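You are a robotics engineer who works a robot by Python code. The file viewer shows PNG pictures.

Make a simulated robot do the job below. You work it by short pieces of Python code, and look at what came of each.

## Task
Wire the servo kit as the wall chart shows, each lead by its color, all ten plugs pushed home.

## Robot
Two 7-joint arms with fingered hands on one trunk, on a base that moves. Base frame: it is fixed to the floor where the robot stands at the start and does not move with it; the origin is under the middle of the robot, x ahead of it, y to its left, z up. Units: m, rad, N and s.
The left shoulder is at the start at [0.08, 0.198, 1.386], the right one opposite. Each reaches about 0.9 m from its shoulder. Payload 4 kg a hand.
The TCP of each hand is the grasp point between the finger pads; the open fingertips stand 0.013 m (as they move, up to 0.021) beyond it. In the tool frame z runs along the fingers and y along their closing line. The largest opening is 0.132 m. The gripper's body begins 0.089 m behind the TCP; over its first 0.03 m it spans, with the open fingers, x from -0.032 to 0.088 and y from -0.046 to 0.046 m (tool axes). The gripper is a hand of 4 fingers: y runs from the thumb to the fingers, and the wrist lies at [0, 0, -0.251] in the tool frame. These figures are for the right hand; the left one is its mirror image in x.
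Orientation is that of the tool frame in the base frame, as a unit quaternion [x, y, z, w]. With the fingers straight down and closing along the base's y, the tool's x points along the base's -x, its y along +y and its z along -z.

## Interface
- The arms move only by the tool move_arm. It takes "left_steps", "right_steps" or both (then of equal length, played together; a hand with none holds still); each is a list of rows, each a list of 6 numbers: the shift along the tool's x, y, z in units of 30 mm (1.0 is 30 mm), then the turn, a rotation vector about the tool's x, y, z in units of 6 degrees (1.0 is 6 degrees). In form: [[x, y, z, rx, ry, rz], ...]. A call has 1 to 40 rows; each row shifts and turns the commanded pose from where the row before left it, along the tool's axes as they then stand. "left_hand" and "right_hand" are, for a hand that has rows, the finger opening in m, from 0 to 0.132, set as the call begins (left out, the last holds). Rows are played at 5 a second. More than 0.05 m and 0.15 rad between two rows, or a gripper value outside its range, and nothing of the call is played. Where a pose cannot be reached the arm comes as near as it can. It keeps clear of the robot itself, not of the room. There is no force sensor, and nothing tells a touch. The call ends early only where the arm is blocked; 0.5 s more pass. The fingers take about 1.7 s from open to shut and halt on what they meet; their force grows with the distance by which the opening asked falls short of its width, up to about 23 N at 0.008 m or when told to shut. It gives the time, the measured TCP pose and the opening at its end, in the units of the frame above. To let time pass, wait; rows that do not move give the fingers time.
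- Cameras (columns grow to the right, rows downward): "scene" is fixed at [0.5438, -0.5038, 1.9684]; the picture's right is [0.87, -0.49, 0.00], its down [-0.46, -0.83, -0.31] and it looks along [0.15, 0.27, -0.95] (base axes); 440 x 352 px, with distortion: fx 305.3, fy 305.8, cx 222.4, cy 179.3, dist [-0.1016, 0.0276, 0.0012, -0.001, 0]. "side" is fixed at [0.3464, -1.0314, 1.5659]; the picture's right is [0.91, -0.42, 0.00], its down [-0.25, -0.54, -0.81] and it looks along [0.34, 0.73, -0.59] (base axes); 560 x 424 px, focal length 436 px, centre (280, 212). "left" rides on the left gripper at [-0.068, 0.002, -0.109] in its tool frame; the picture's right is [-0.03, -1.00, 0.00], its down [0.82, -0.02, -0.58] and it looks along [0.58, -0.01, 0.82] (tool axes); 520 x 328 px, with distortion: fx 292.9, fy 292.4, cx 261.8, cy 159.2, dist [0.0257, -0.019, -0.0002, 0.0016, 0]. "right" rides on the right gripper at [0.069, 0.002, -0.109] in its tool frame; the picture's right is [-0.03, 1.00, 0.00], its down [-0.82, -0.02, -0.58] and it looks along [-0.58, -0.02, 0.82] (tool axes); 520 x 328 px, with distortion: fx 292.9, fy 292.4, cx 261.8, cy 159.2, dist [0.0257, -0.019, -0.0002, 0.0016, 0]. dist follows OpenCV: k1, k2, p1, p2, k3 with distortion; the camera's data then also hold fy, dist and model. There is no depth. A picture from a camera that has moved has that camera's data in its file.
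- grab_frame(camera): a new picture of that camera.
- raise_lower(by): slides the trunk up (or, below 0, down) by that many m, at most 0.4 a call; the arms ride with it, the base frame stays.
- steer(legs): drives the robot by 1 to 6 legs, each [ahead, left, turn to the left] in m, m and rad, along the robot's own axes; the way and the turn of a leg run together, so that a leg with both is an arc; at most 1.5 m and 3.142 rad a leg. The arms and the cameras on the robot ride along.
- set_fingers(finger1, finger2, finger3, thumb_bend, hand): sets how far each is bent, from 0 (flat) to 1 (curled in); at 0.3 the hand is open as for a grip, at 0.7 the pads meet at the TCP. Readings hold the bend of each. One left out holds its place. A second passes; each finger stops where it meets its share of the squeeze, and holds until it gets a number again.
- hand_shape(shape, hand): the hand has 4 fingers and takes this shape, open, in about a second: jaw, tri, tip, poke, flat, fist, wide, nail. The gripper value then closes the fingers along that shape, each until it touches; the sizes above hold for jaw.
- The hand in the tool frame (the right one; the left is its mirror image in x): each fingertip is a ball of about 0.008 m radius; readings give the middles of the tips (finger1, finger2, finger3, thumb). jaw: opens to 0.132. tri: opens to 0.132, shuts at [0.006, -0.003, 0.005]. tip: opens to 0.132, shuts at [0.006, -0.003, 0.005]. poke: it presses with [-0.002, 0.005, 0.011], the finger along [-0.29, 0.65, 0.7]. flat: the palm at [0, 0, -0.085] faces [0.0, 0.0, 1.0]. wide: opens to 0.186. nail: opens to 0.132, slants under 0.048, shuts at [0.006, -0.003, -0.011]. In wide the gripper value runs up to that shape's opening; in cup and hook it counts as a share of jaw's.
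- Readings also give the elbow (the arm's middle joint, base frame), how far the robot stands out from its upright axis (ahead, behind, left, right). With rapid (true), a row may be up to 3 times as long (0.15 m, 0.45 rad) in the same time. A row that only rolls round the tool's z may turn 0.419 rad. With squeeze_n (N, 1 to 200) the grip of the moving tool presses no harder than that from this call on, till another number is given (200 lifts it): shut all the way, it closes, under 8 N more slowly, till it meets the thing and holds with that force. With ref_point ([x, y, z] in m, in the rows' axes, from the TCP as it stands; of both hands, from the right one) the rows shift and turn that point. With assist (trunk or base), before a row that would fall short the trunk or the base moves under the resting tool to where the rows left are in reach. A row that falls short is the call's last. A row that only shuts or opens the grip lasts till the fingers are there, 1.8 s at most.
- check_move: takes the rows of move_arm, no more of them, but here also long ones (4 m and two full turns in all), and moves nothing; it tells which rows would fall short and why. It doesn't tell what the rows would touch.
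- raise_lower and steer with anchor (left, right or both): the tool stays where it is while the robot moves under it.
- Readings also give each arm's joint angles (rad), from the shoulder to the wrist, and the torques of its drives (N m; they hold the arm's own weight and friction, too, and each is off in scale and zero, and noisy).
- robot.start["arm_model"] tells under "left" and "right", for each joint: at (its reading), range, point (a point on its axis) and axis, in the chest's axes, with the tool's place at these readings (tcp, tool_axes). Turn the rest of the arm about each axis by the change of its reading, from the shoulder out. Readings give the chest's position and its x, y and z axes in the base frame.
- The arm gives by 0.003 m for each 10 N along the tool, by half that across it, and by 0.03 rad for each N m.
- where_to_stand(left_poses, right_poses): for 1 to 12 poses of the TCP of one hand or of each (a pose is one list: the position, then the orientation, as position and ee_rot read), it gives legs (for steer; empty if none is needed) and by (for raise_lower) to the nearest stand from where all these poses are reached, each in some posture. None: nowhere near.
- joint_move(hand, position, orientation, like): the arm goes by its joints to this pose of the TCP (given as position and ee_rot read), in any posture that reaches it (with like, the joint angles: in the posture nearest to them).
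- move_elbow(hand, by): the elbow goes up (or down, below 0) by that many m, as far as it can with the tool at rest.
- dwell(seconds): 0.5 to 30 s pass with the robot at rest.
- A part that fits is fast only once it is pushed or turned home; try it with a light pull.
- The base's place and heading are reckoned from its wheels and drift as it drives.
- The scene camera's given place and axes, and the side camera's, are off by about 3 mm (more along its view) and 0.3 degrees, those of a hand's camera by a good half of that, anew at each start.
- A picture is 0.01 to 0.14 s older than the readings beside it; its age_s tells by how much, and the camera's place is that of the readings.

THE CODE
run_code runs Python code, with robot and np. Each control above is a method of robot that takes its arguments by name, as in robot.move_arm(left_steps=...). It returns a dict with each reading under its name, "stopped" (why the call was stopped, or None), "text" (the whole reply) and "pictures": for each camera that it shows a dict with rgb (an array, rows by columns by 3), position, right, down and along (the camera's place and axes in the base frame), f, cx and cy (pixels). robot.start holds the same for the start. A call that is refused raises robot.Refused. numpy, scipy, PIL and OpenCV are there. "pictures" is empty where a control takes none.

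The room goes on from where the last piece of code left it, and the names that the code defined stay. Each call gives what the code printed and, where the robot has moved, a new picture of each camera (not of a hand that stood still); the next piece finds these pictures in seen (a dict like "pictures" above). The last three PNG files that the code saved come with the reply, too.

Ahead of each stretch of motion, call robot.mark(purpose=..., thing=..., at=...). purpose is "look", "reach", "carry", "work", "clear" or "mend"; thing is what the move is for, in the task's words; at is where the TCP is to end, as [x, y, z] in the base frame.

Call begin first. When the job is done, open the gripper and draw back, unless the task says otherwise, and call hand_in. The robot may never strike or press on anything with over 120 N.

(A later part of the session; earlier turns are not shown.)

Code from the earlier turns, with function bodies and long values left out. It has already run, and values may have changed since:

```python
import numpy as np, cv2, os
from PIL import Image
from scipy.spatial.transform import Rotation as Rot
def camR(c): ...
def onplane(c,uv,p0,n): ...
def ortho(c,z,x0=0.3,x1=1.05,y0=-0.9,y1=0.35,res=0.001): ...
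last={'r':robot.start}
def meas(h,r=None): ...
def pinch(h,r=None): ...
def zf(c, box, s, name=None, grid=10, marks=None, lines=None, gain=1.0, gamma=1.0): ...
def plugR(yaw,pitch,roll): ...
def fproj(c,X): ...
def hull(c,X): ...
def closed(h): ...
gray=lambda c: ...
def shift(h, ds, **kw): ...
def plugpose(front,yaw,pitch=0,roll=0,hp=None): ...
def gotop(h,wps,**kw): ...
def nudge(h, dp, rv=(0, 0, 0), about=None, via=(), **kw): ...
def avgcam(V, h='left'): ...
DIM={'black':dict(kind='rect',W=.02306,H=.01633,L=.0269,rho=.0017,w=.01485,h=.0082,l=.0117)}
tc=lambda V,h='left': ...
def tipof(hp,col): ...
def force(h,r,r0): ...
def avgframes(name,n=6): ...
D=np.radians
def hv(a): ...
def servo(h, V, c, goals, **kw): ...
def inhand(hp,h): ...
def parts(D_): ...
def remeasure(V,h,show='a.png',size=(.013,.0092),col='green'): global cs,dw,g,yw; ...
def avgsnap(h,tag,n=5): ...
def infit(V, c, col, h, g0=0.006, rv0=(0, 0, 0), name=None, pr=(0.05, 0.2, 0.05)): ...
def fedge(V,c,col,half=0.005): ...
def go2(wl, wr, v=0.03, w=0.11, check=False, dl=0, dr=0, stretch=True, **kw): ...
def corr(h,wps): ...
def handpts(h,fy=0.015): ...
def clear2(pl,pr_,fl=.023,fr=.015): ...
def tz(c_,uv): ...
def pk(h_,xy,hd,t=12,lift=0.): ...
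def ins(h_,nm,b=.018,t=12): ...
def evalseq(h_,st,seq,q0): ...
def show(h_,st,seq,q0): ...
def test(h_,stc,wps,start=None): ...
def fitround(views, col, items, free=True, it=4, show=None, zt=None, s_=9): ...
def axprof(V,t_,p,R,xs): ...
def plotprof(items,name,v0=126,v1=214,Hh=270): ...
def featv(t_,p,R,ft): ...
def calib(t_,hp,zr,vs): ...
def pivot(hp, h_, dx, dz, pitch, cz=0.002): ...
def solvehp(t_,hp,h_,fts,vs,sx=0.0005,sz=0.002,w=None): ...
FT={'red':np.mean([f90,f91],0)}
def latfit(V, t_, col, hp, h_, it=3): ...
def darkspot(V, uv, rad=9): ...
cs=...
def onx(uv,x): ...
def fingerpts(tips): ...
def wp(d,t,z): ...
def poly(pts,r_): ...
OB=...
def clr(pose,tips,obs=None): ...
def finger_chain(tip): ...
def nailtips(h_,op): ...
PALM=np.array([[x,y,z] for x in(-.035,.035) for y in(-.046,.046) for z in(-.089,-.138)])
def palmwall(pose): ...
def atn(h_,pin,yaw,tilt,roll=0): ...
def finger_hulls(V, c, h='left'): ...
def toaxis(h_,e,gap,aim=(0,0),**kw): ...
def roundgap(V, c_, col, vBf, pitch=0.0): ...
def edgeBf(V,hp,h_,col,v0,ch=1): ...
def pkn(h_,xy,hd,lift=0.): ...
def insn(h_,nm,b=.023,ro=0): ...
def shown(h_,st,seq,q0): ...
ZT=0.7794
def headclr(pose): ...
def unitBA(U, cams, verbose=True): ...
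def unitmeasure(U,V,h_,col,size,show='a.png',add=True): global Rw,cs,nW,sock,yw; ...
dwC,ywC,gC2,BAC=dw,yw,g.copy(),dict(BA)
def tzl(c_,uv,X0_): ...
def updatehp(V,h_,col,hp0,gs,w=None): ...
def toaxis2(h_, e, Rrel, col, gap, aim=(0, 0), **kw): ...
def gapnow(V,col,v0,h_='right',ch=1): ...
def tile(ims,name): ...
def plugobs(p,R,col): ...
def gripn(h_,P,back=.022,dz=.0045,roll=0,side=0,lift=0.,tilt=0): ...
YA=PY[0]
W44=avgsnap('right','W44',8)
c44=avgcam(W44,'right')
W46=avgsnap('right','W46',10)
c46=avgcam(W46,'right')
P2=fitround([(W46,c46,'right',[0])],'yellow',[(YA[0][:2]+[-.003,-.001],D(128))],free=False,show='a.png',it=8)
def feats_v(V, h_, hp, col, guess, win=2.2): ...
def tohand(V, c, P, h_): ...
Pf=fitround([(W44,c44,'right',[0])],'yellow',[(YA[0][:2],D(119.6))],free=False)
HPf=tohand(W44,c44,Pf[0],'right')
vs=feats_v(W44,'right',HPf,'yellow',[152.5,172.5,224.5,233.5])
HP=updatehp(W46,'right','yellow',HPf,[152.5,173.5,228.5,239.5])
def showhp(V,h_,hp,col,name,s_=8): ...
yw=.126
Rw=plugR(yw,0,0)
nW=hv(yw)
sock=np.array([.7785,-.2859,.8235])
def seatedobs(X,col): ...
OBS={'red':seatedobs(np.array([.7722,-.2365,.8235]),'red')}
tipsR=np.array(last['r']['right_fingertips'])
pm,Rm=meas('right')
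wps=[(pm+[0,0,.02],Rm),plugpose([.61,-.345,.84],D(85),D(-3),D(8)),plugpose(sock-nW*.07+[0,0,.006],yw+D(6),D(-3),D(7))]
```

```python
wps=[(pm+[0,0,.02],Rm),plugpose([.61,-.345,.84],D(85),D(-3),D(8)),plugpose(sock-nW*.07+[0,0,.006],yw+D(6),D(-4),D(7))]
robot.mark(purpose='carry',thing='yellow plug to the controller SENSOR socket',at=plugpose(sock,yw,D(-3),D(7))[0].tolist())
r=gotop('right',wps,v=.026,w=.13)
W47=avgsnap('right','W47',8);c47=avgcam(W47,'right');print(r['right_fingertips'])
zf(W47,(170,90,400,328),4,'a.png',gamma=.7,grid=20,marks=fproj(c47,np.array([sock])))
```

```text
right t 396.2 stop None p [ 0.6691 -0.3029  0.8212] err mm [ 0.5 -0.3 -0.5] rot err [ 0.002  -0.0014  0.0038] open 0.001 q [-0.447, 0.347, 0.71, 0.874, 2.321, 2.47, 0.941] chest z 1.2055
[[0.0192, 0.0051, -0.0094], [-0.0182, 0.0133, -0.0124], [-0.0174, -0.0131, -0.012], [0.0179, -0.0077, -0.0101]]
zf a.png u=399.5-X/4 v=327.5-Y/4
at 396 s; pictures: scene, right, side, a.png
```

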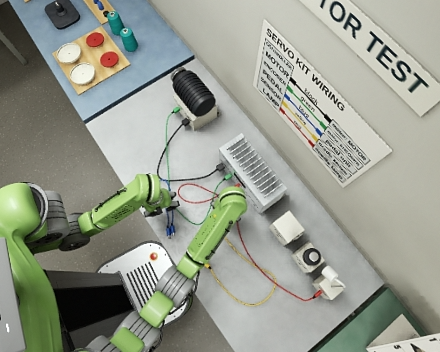

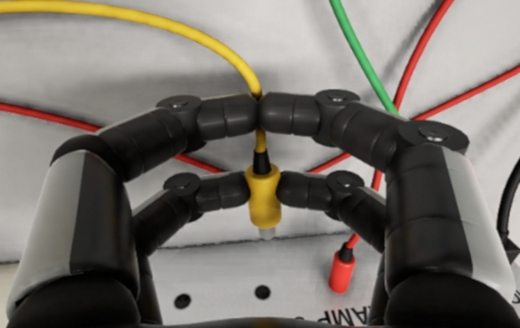

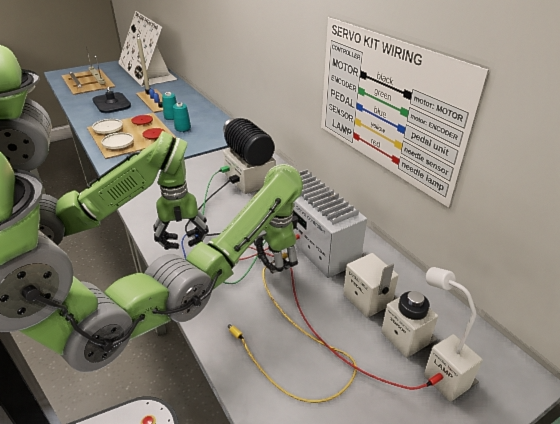

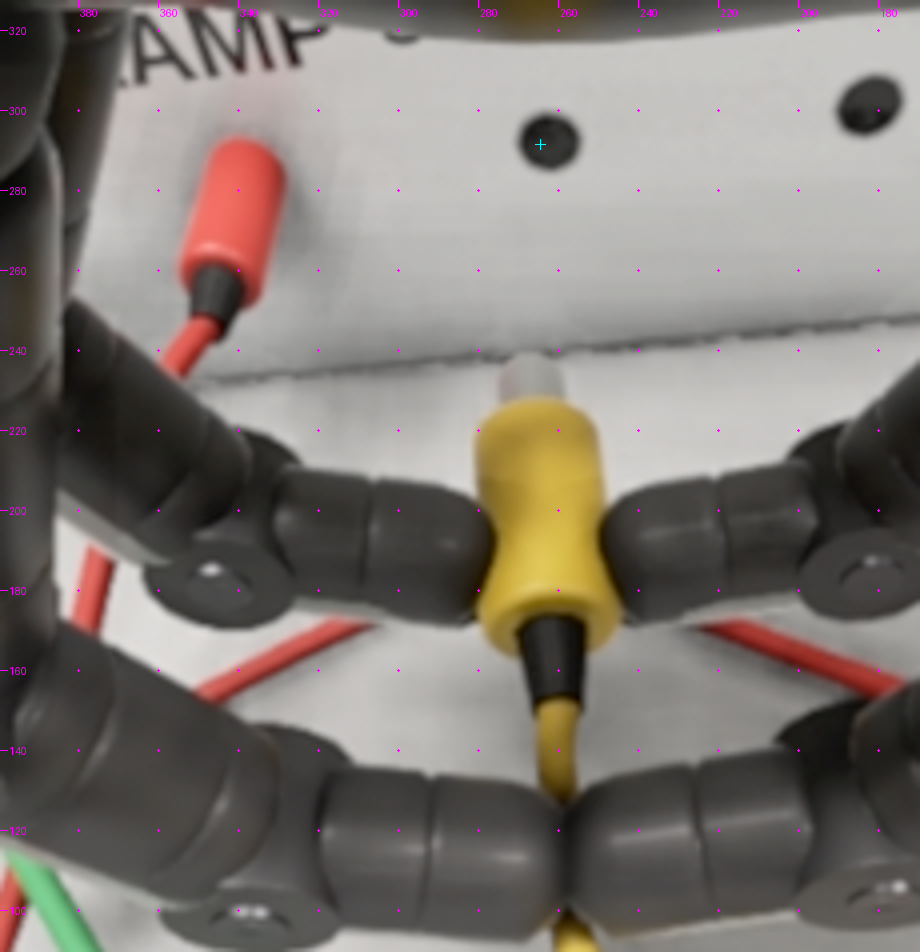

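```python
HP=updatehp(W47,'right','yellow',HPf,[152.5,173.8,228,239])
u47,E_=darkspot(W47,[262.5,292],12);print(u47,onplane(c47,u47,sock,nW));u47p,_=darkspot(W47,[182.5,301],12);print(u47p,onplane(c47,u47p,sock,nW))
X_=np.array([onplane(c47,e_,sock,nW) for e_ in E_]);print('dia',1e3*np.ptp(X_@Rw[:,1]),1e3*np.ptp(X_[:,2]))
s1=onplane(c47,u47,sock,nW)
r=servo('right',W47,c47,[plugpose(s1-nW*.030,yw+D(2),D(-3),D(7))],v=.012)
W48=avgsnap('right','W48',8);c48=avgcam(W48,'right')
zf(W48,(150,130,400,328),4,'a.png',gamma=.7,grid=20,marks=fproj(c48,np.array([s1])))
```

```text
marks [152.28 174.49 228.4  238.44]
slip fwd,up mm [-0.05  1.38] nose-up deg 3.4 res px [ 0.07 -0.03 -0.15  0.11]
side mm 0.21 yaw 1.8 bias -0.03 pts 92 rms 0.44
pinch in plug [-22.   0.   4.] plug ypr in hand [ 2.2 -3.5 -0.1]
[262.1637 292.0027] [ 0.7787 -0.2874  0.8237]
[182.0526 300.9922] [ 0.7849 -0.3368  0.8236]
dia 10.054403042220606 9.907156581082322
right t 397.8 stop None p [ 0.7086 -0.2961  0.815 ] err mm [ 0.6  0.2 -1.1] rot err [0.0007 0.0021 0.0061] open 0.001 q [-0.433, 0.546, 0.531, 0.782, 2.412, 2.318, 1.054] chest z 1.2056
zf a.png u=399.5-X/4 v=327.5-Y/4
at 398 s; pictures: scene, right, side, a.png
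```

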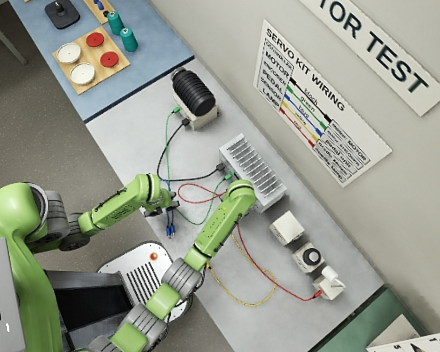

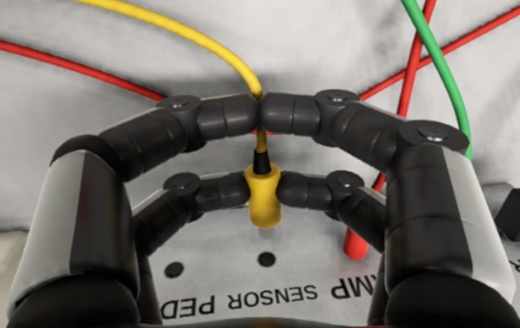

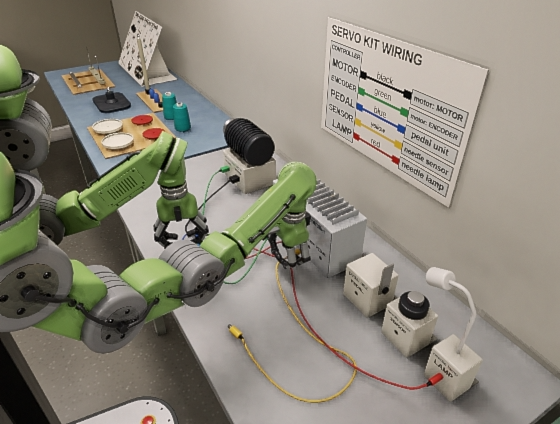

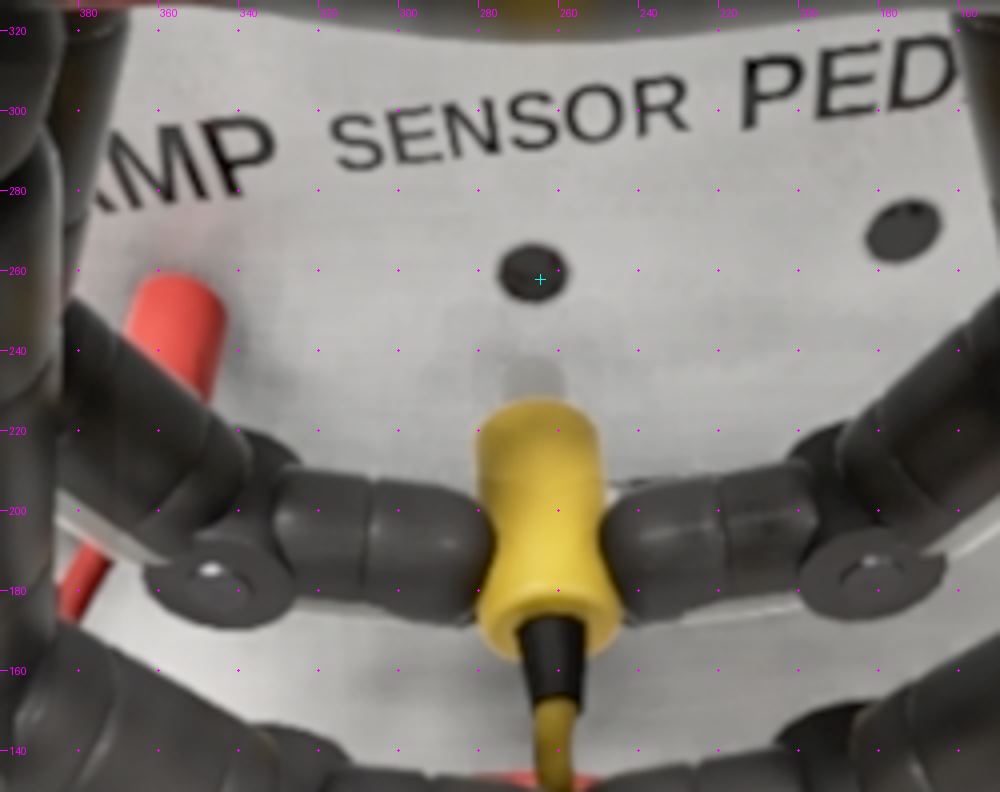

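```python
u48,E_=darkspot(W48,[266,259],13);u48p,_=darkspot(W48,[174,270],14)
X0_=s1.copy()
def ft_(c_,uv,hw,hh,ref=1): return (ref,*tzl(c_,uv,X0_),hw,hh)
UC={'X0':s1.copy(),'yaw':.126,'z':.8235,'sz':.0006,'cams':[c47,c48],'spots':{0:u47,1:u48},
    'feats':[ft_(c48,u48p,.008,.008),ft_(c48,[305,292],.006,.005),ft_(c48,[280,295],.006,.005),ft_(c48,[255,298],.006,.005),ft_(c48,[234,301],.005,.005),ft_(c48,[205,305],.005,.006),ft_(c48,[340,287],.005,.006),ft_(c48,[358,284],.005,.005)]}
HP=updatehp(W48,'right','yellow',HPf,[152.3,174.4,228.3,238.5])
e,Rrel=unitmeasure(UC,W48,'right','yellow',.010)
print('PED on that wall',onplane(cs[1],u48p,sock,nW),np.linalg.norm(onplane(cs[1],u48p,sock,nW)-sock),np.linalg.norm(onplane(cs[0],u47p,sock,nW)-sock))
```

```text
marks [152.35 174.39 226.88 238.81]
slip fwd,up mm [0.67 0.33] nose-up deg 3.9 res px [-0.12 -0.22  0.9  -0.62]
side mm 0.22 yaw 1.4 bias 0.04 pts 90 rms 0.34
pinch in plug [-22.7  -0.    5.1] plug ypr in hand [ 1.8 -4.  -0.1]
socket [ 0.7797 -0.2867  0.8235] yaw 0.1263 seen [2, 2] cost 1/37 cams [[0.2, 0.4, 0.2], [-0.3, -0.4, -0.2]]
tip from socket (in, left, up) mm [-20.19   0.4   -0.32] yaw,pitch(down),roll deg [ 1.7 -3.2  6.9]
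pinch from socket (in,left,up) mm [-53.2  -1.2   2.9] tilt -1.0 roll 7.0 yaw 0.2
zf None u=305.5-X/9 v=277.5-Y/9
zf None u=305.5-X/9 v=277.5-Y/9
PED on that wall [ 0.7859 -0.3363  0.8233] 0.049977537553676475 0.05000036729643318
at 398 s; pictures: a.png
```

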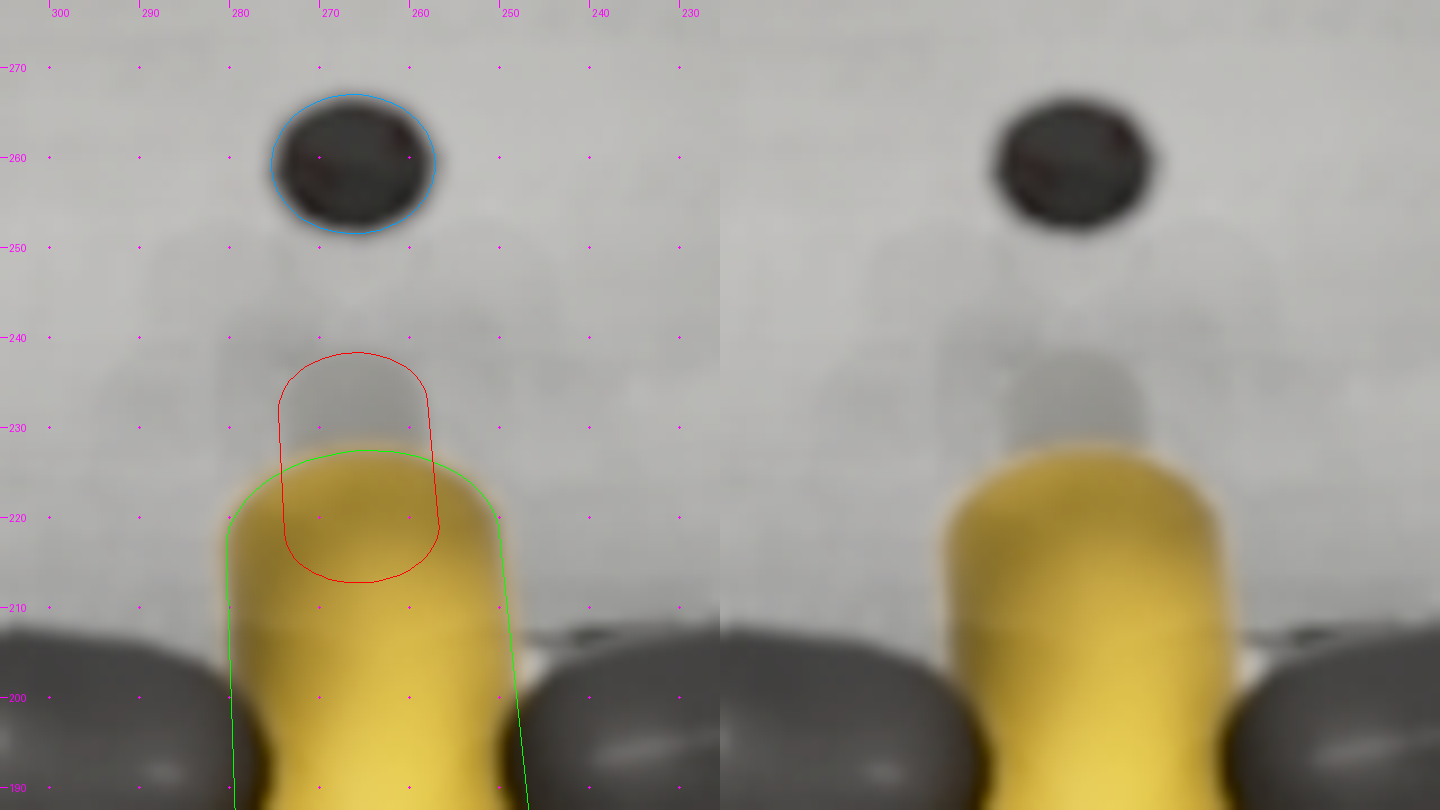

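```python
HP=updatehp(W48,'right','yellow',HPf,[152.3,174.4,228.3,238.5],w=[.25,.25,1.5,.3])
e,Rrel=unitmeasure(UC,W48,'right','yellow',.010,show=None)
def toaxis3(h_,e,Rrel,col,gap,aim=(0,0),yaw=0,pitch=0,**kw):
    # onto the socket's axis, keeping the roll; yaw and pitch(down) in degrees may be left in
    ypr=Rot.from_matrix(Rrel).as_euler('ZYX');dp=Rw@(np.array([-gap,aim[0],aim[1]])-e);rv=Rw@Rot.from_matrix(plugR(D(yaw),D(pitch),ypr[2])@Rrel.T).as_rotvec();lat=dp-(dp@nW)*nW
    return nudge(h_,dp,rv,about=tipof(HP,col),via=[lat+0.5*(dp-lat)],**kw)
r=toaxis3('right',e,Rrel,'yellow',.002,yaw=1,pitch=-2,v=.007)
W49=avgsnap('right','W49',8)
e,Rrel=unitmeasure(UC,W49,'right','yellow',.010)
```

```text
marks [152.26 174.38 226.91 238.8 ]
slip fwd,up mm [0.12 1.16] nose-up deg 3.9 res px [-0.01 -0.02  1.41 -0.04]
side mm 0.23 yaw 1.4 bias -0.18 pts 91 rms 0.42
pinch in plug [-22.2  -0.    4.2] plug ypr in hand [ 1.8 -3.9 -0.1]
socket [ 0.7797 -0.2867  0.8235] yaw 0.1263 seen [2, 2] cost 1/37 cams [[0.2, 0.4, 0.2], [-0.3, -0.4, -0.2]]
tip from socket (in, left, up) mm [-20.73   0.31   0.5 ] yaw,pitch(down),roll deg [ 1.7 -3.1  6.9]
pinch from socket (in,left,up) mm [-53.2  -1.2   2.9] tilt -1.0 roll 7.0 yaw 0.2
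right t 399.0 stop None p [ 0.7277 -0.2937  0.8151] err mm [ 1.3 -0.  -1.5] rot err [-0.0015 -0.0011  0.0054] open 0.001 q [-0.422, 0.677, 0.428, 0.695, 2.457, 2.25, 1.098] chest z 1.2056
socket [ 0.7794 -0.2867  0.8234] yaw 0.1263 seen [2, 9, 7] cost 1/57 cams [[0.2, 0.5, 0.0], [-0.1, -0.4, -0.5], [-0.2, -0.1, 0.7]]
tip from socket (in, left, up) mm [-1.76 -0.24 -0.28] yaw,pitch(down),roll deg [ 1.  -2.2  6.7]
pinch from socket (in,left,up) mm [-34.2  -1.3   2.7] tilt -1.9 roll 6.8 yaw -0.6
zf None u=305.5-X/9 v=277.5-Y/9
zf None u=305.5-X/9 v=277.5-Y/9
at 400 s; pictures: scene, right, side, a.png
```

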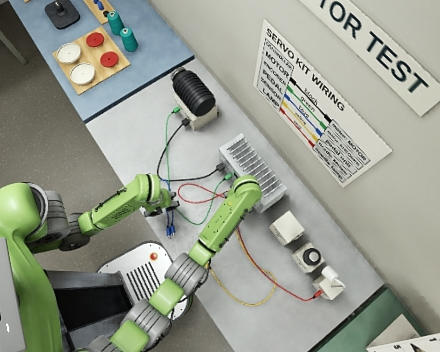

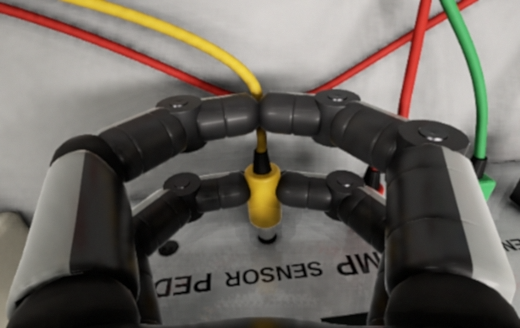

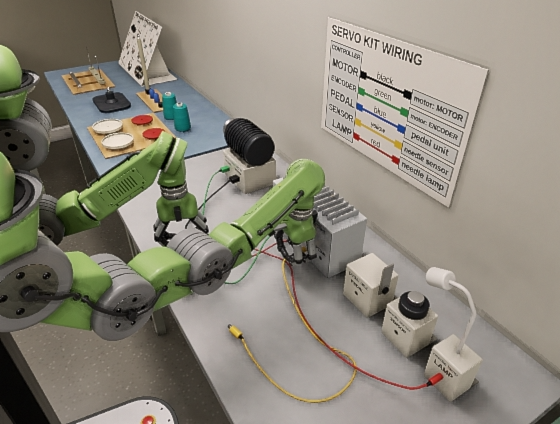

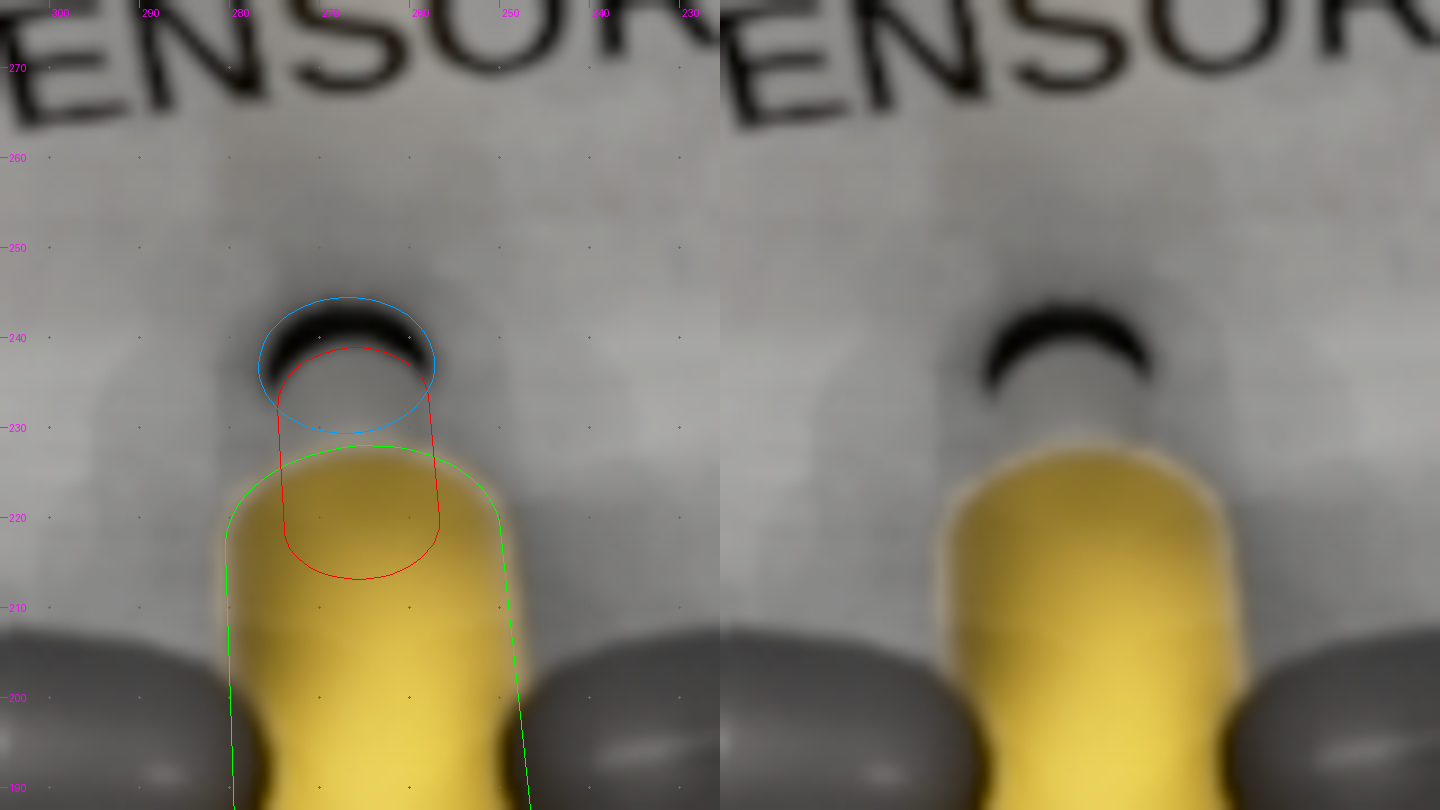

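```python
robot.mark(purpose='work',thing='yellow plug into the controller SENSOR socket',at=(meas('right')[0]+nW*.012).tolist())
r0=last['r'];p0_=pinch('right')
r=shift('right',[Rw@[.001,.0003,.0002],Rw@[.004,.0004,.0004],Rw@[.011,.0009,.0017]],v=.0035)
W50=avgsnap('right','W50');print('moved',np.round(1e3*Rw.T@(pinch('right')-p0_),2),'F',force('right',r,r0))
e,Rrel=unitmeasure(UC,W50,'right','yellow',.010,add=False);print(feats_v(W50,'right',HP,'yellow',[152.3,174.4,228]))
```

```text
right t 401.5 stop None p [ 0.7353 -0.2906  0.8162] err mm [-1.9  0.8 -2.1] rot err [-0.0036  0.0008  0.0055] open 0.0009 q [-0.419, 0.737, 0.38, 0.658, 2.482, 2.213, 1.117] chest z 1.2056
pinch [ 0.7537 -0.2897  0.8265]
moved [7.95 2.14 1.06] F [ 6.5  1.5 -0. ]
socket [ 0.7796 -0.2865  0.8234] yaw 0.1268 seen [2, 9, 7, 6] cost 2/75 cams [[0.3, 0.7, -0.0], [0.0, -0.1, -0.5], [0.0, 0.1, 0.6], [-0.4, -0.6, 0.2]]
tip from socket (in, left, up) mm [6.07 0.36 0.86] yaw,pitch(down),roll deg [ 0.9 -2.1  6.7]
pinch from socket (in,left,up) mm [-26.4  -0.7   3.8] tilt -1.9 roll 6.7 yaw -0.7
zf None u=305.5-X/9 v=277.5-Y/9
zf None u=305.5-X/9 v=277.5-Y/9
[151.71 174.04 229.95]
at 402 s; pictures: scene, right, side, a.png
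```

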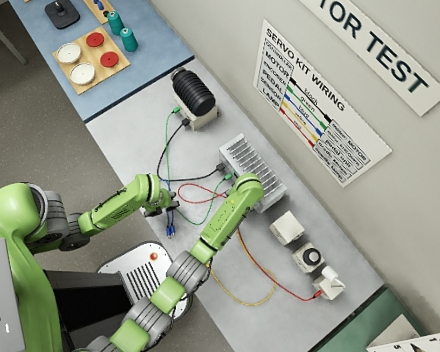

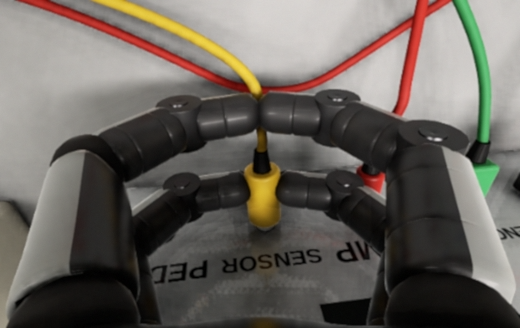

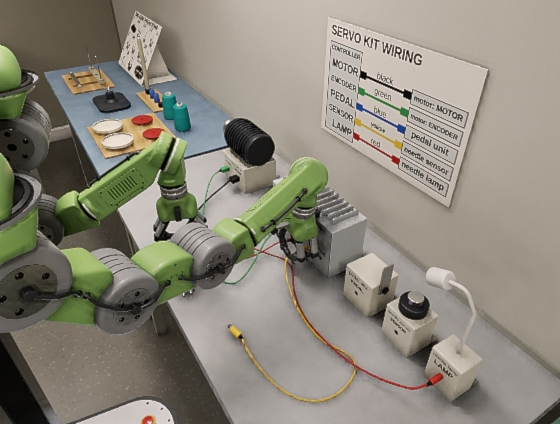

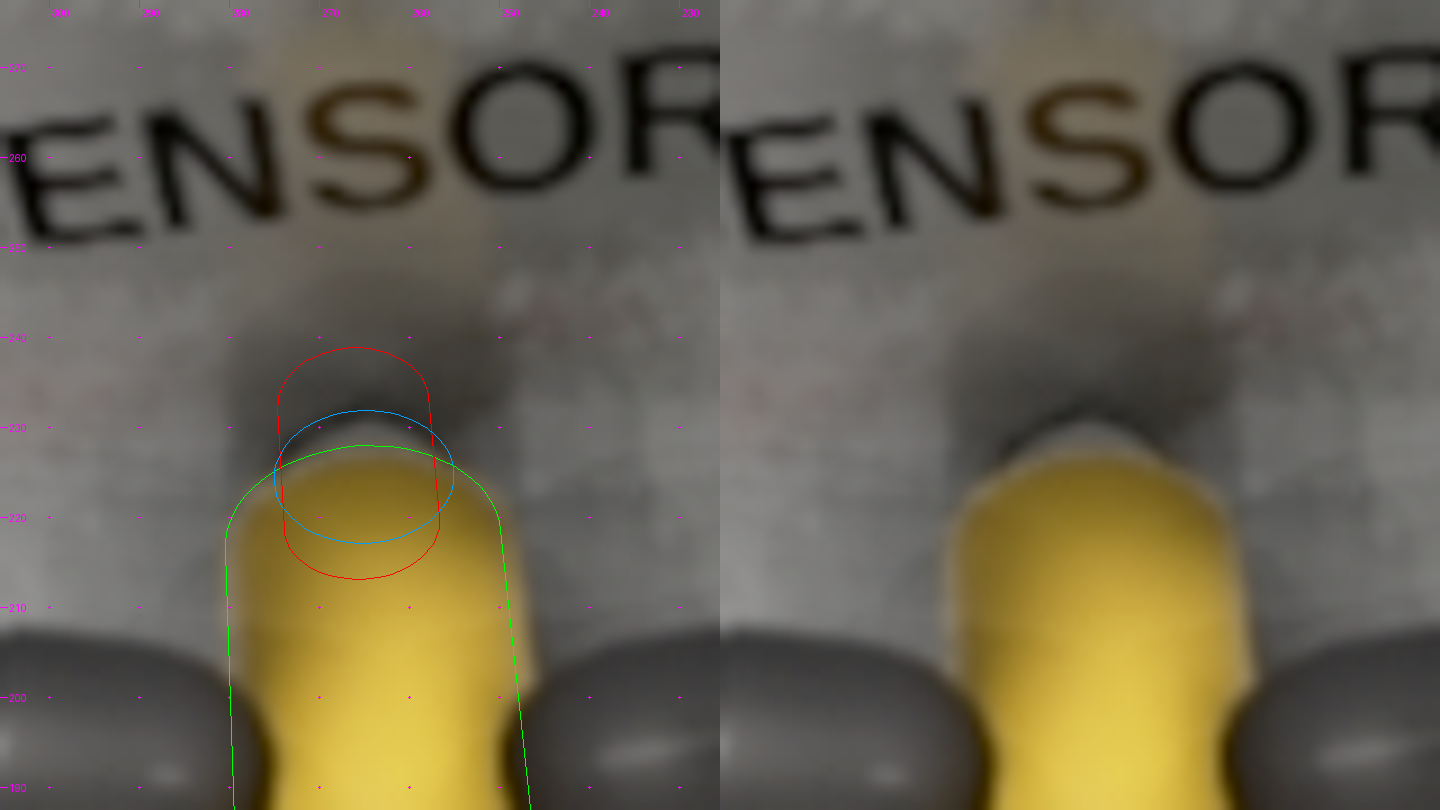

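```python
r=shift('right',[Rw@[.0068,.0003,.0009]],v=.0035)
W51=avgsnap('right','W51');print('moved',np.round(1e3*Rw.T@(pinch('right')-p0_),2),'F',force('right',r,r0))
e,Rrel=unitmeasure(UC,W51,'right','yellow',.010,add=False);print(feats_v(W51,'right',HP,'yellow',[152.3,174.4,227]),gapnow(W51,'yellow',227,ch=0))
```

```text
right t 402.4 stop None p [ 0.7401 -0.2905  0.818 ] err mm [-3.8 -0.2 -1.2] rot err [-0.0018  0.0011  0.0014] open 0.001 q [-0.417, 0.784, 0.342, 0.63, 2.501, 2.182, 1.133] chest z 1.2055
pinch [ 0.7585 -0.2897  0.8283]
moved [12.72  1.53  2.86] F [11.5  2.6 -1. ]
socket [ 0.7794 -0.2864  0.8234] yaw 0.1261 seen [2, 9, 7, 2] cost 2/67 cams [[0.2, 0.7, -0.0], [-0.2, -0.1, -0.5], [-0.2, 0.1, 0.7], [0.1, -0.7, -0.0]]
tip from socket (in, left, up) mm [12.17  0.85  1.55] yaw,pitch(down),roll deg [ 0.8 -2.   6.8]
pinch from socket (in,left,up) mm [-20.3  -0.1   4.6] tilt -2.1 roll 6.8 yaw -0.8
zf None u=305.5-X/9 v=277.5-Y/9
zf None u=305.5-X/9 v=277.5-Y/9
[151.   173.5  226.56] (226.43, -1.71)
at 402 s; pictures: scene, right, side, a.png
```

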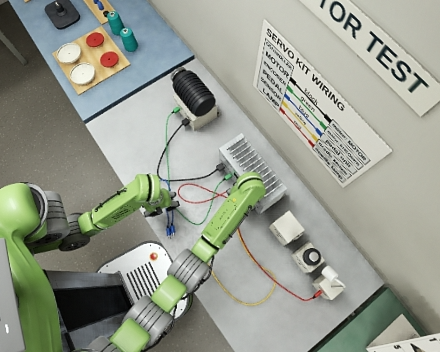

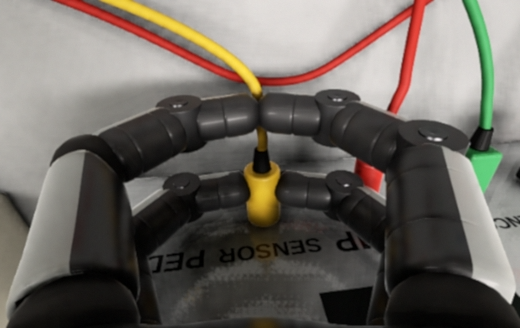

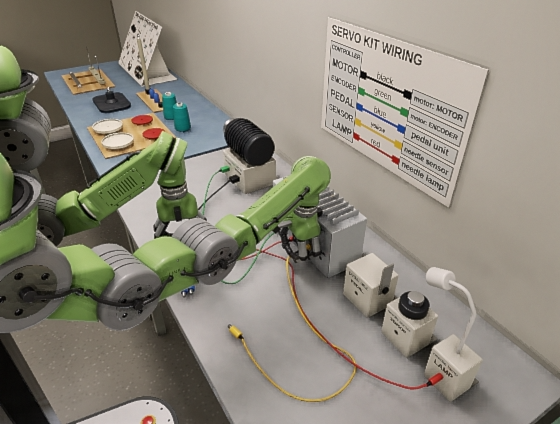

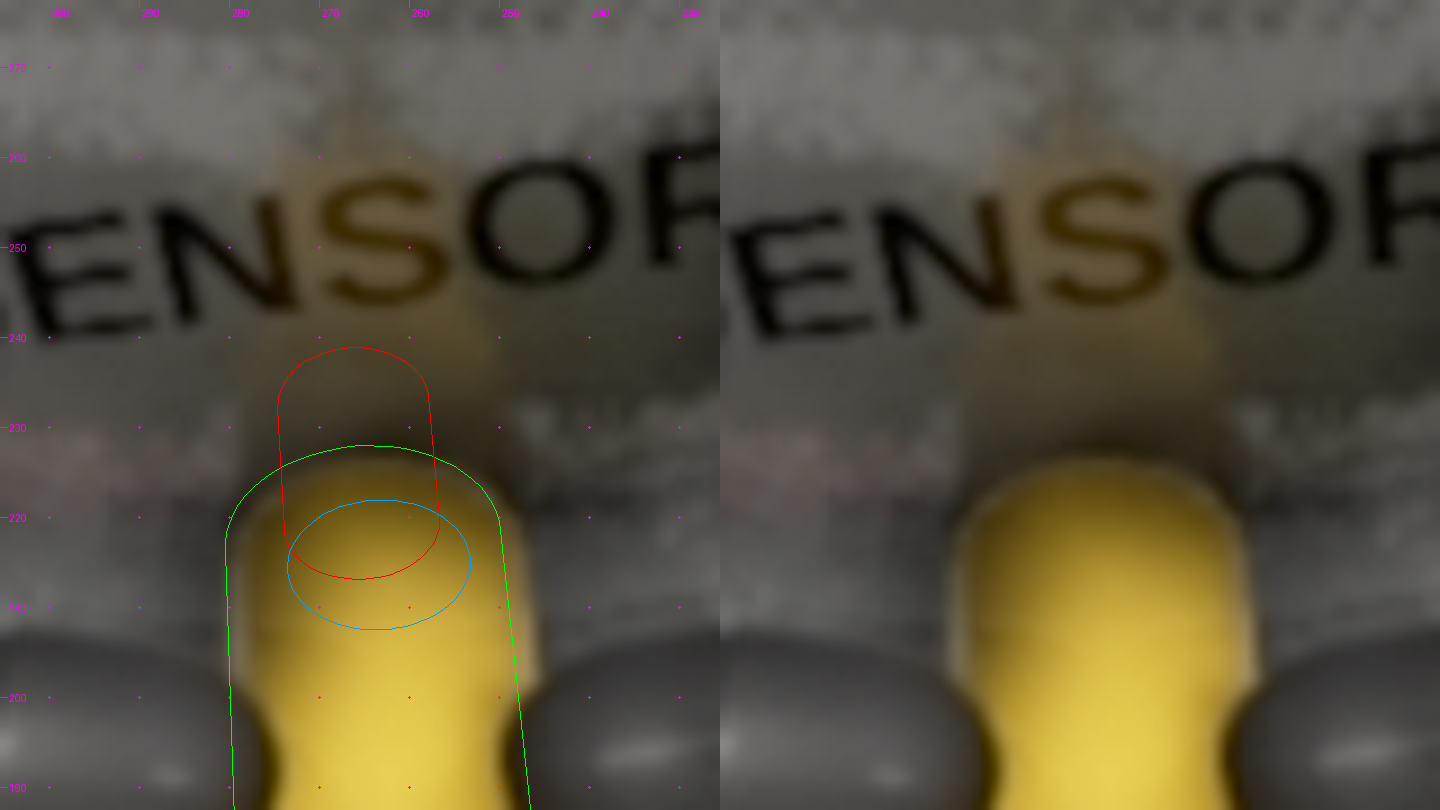

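```python
r=shift('right',[Rw@[.0022,-.0003,0]],v=.003)
W52=avgsnap('right','W52');print('moved',np.round(1e3*Rw.T@(pinch('right')-p0_),2),'F',force('right',r,r0))
e,Rrel=unitmeasure(UC,W52,'right','yellow',.010,add=False);print(feats_v(W52,'right',HP,'yellow',[151,173.5,226.5]),gapnow(W52,'yellow',226.5,ch=0))
def wallshift(Va,Vb,box):
    x0,y0,x1,y1=box;a=gray(Va).astype(np.float32);b=gray(Vb).astype(np.float32);M=np.array([[1,0,x0],[0,1,y0]],np.float32)
    cc,M=cv2.findTransformECC(a[y0:y1,x0:x1],b,M,cv2.MOTION_TRANSLATION,(3,60,1e-6),None,1);return np.round([M[0,2]-x0,M[1,2]-y0,cc],2)
print('text shift',wallshift(W51,W52,(232,238,305,262)),'front shift',wallshift(W51,W52,(250,215,280,232)))
```

```text
right t 403.0 stop None p [ 0.7404 -0.2904  0.818 ] err mm [-5.7 -0.1 -1.2] rot err [-0.0018  0.0011  0.0014] open 0.001 q [-0.415, 0.798, 0.328, 0.621, 2.508, 2.171, 1.138] chest z 1.2039
pinch [ 0.7588 -0.2896  0.8283]
moved [13.03  1.6   2.86] F [14.6  1.6 -0.5]
socket [ 0.7794 -0.2864  0.8234] yaw 0.1257 seen [2, 9, 7, 3] cost 2/69 cams [[0.2, 0.7, 0.0], [-0.2, -0.1, -0.4], [-0.2, 0.1, 0.7], [0.1, -0.7, -0.0]]
tip from socket (in, left, up) mm [12.48  0.85  1.57] yaw,pitch(down),roll deg [ 0.8 -2.   6.8]
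pinch from socket (in,left,up) mm [-20.   -0.1   4.6] tilt -2.0 roll 6.8 yaw -0.8
zf None u=305.5-X/9 v=277.5-Y/9
zf None u=305.5-X/9 v=277.5-Y/9
[150.84 173.08 225.74] (225.73, -1.56)
text shift [-0.05 -0.52  0.99] front shift [ 0.09 -0.42  1.  ]
at 403 s; pictures: scene, side, a.png
```

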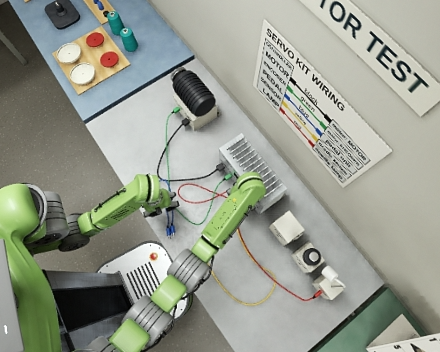

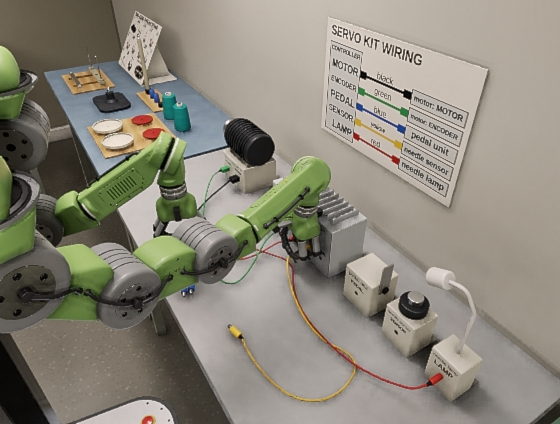

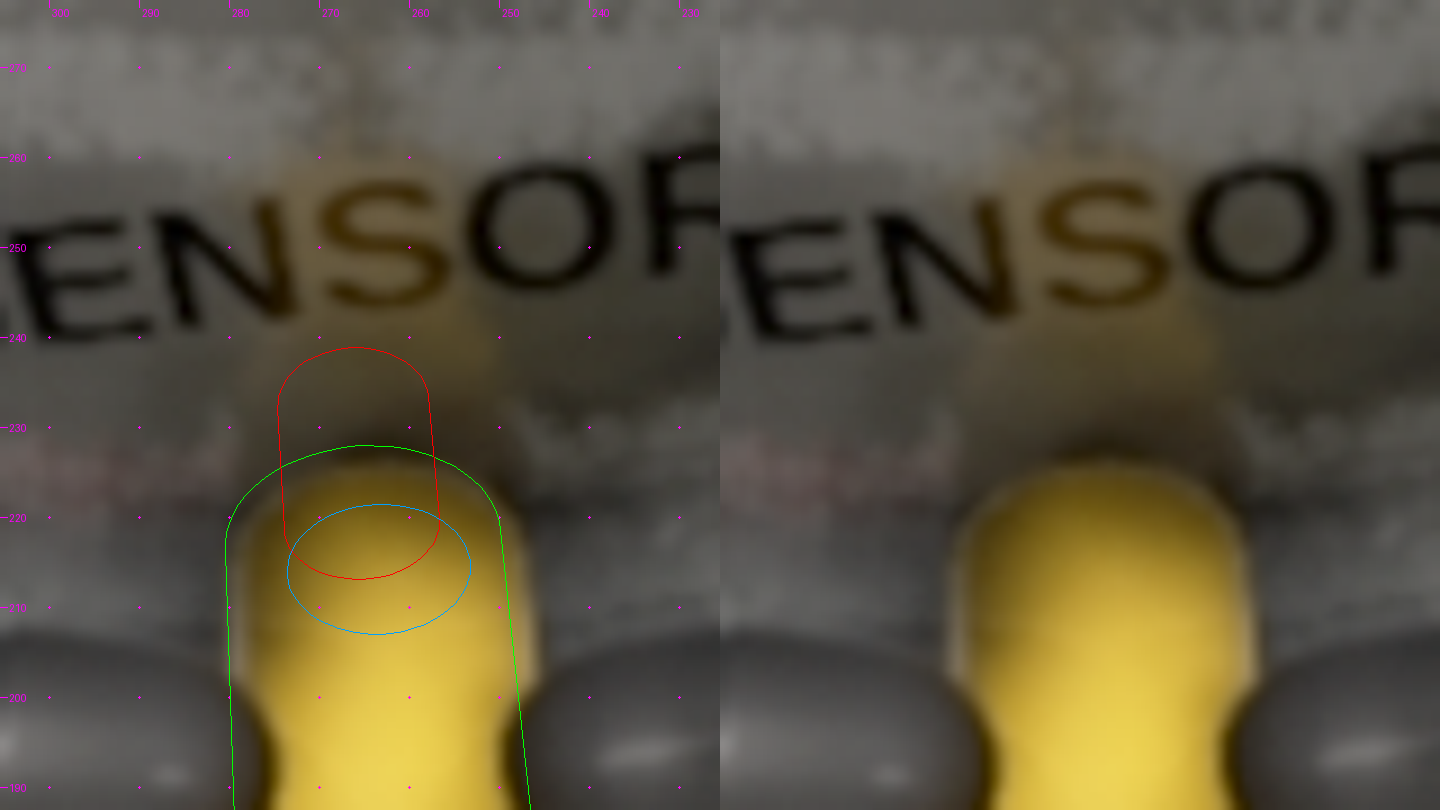

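```python
robot.mark(purpose='work',thing='light pull on the yellow plug in the controller',at=(meas('right')[0]-nW*.001).tolist())
r=shift('right',[Rw@[-.0102,-.0006,-.0012]],v=.0035)
W53=avgsnap('right','W53');print('moved',np.round(1e3*Rw.T@(pinch('right')-p0_),2),'F',force('right',r,r0))
e,Rrel=unitmeasure(UC,W53,'right','yellow',.010,add=False);print(gapnow(W53,'yellow',226.5,ch=0))
print('text shift',wallshift(W52,W53,(232,238,305,262)),'front shift',wallshift(W52,W53,(250,215,280,232)))
S_=avgframes('scene',8);S2_=avgframes('side',8);VL3=avgsnap('left','VL3',12);cL=avgcam(VL3,'left')
ortho(S_,ZT+.006,.33,.90,-.85,-.1,.0006).save('b.png')
Image.fromarray(VL3['rgb'][::-1,::-1]).resize((1300,820),Image.LANCZOS).save('c.png')
```

```text
right t 404.5 stop None p [ 0.7391 -0.2918  0.8161] err mm [ 3.   0.4 -1.9] rot err [-0.0012 -0.0053  0.0091] open 0.001 q [-0.419, 0.745, 0.377, 0.658, 2.482, 2.208, 1.115] chest z 1.2058
pinch [ 0.7574 -0.2909  0.8265]
moved [11.51  0.53  1.08] F [-7.1 -0.9  0.1]
socket [ 0.779  -0.2868  0.8235] yaw 0.1268 seen [2, 9, 7, 5] cost 2/73 cams [[0.2, 0.5, -0.2], [-0.2, -0.4, -0.7], [-0.3, -0.1, 0.4], [0.2, 0.1, 0.4]]
tip from socket (in, left, up) mm [11.01  0.22  1.73] yaw,pitch(down),roll deg [ 1.1 -2.4  6.7]
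pinch from socket (in,left,up) mm [-21.5  -0.9   4.6] tilt -1.7 roll 6.7 yaw -0.5
zf None u=305.5-X/9 v=277.5-Y/9
zf None u=305.5-X/9 v=277.5-Y/9
(227.54, -1.47)
text shift [1.44 2.26 0.94] front shift [1.57 0.35 0.95]
at 404 s; pictures: scene, side, a.png, b.png, c.png
```

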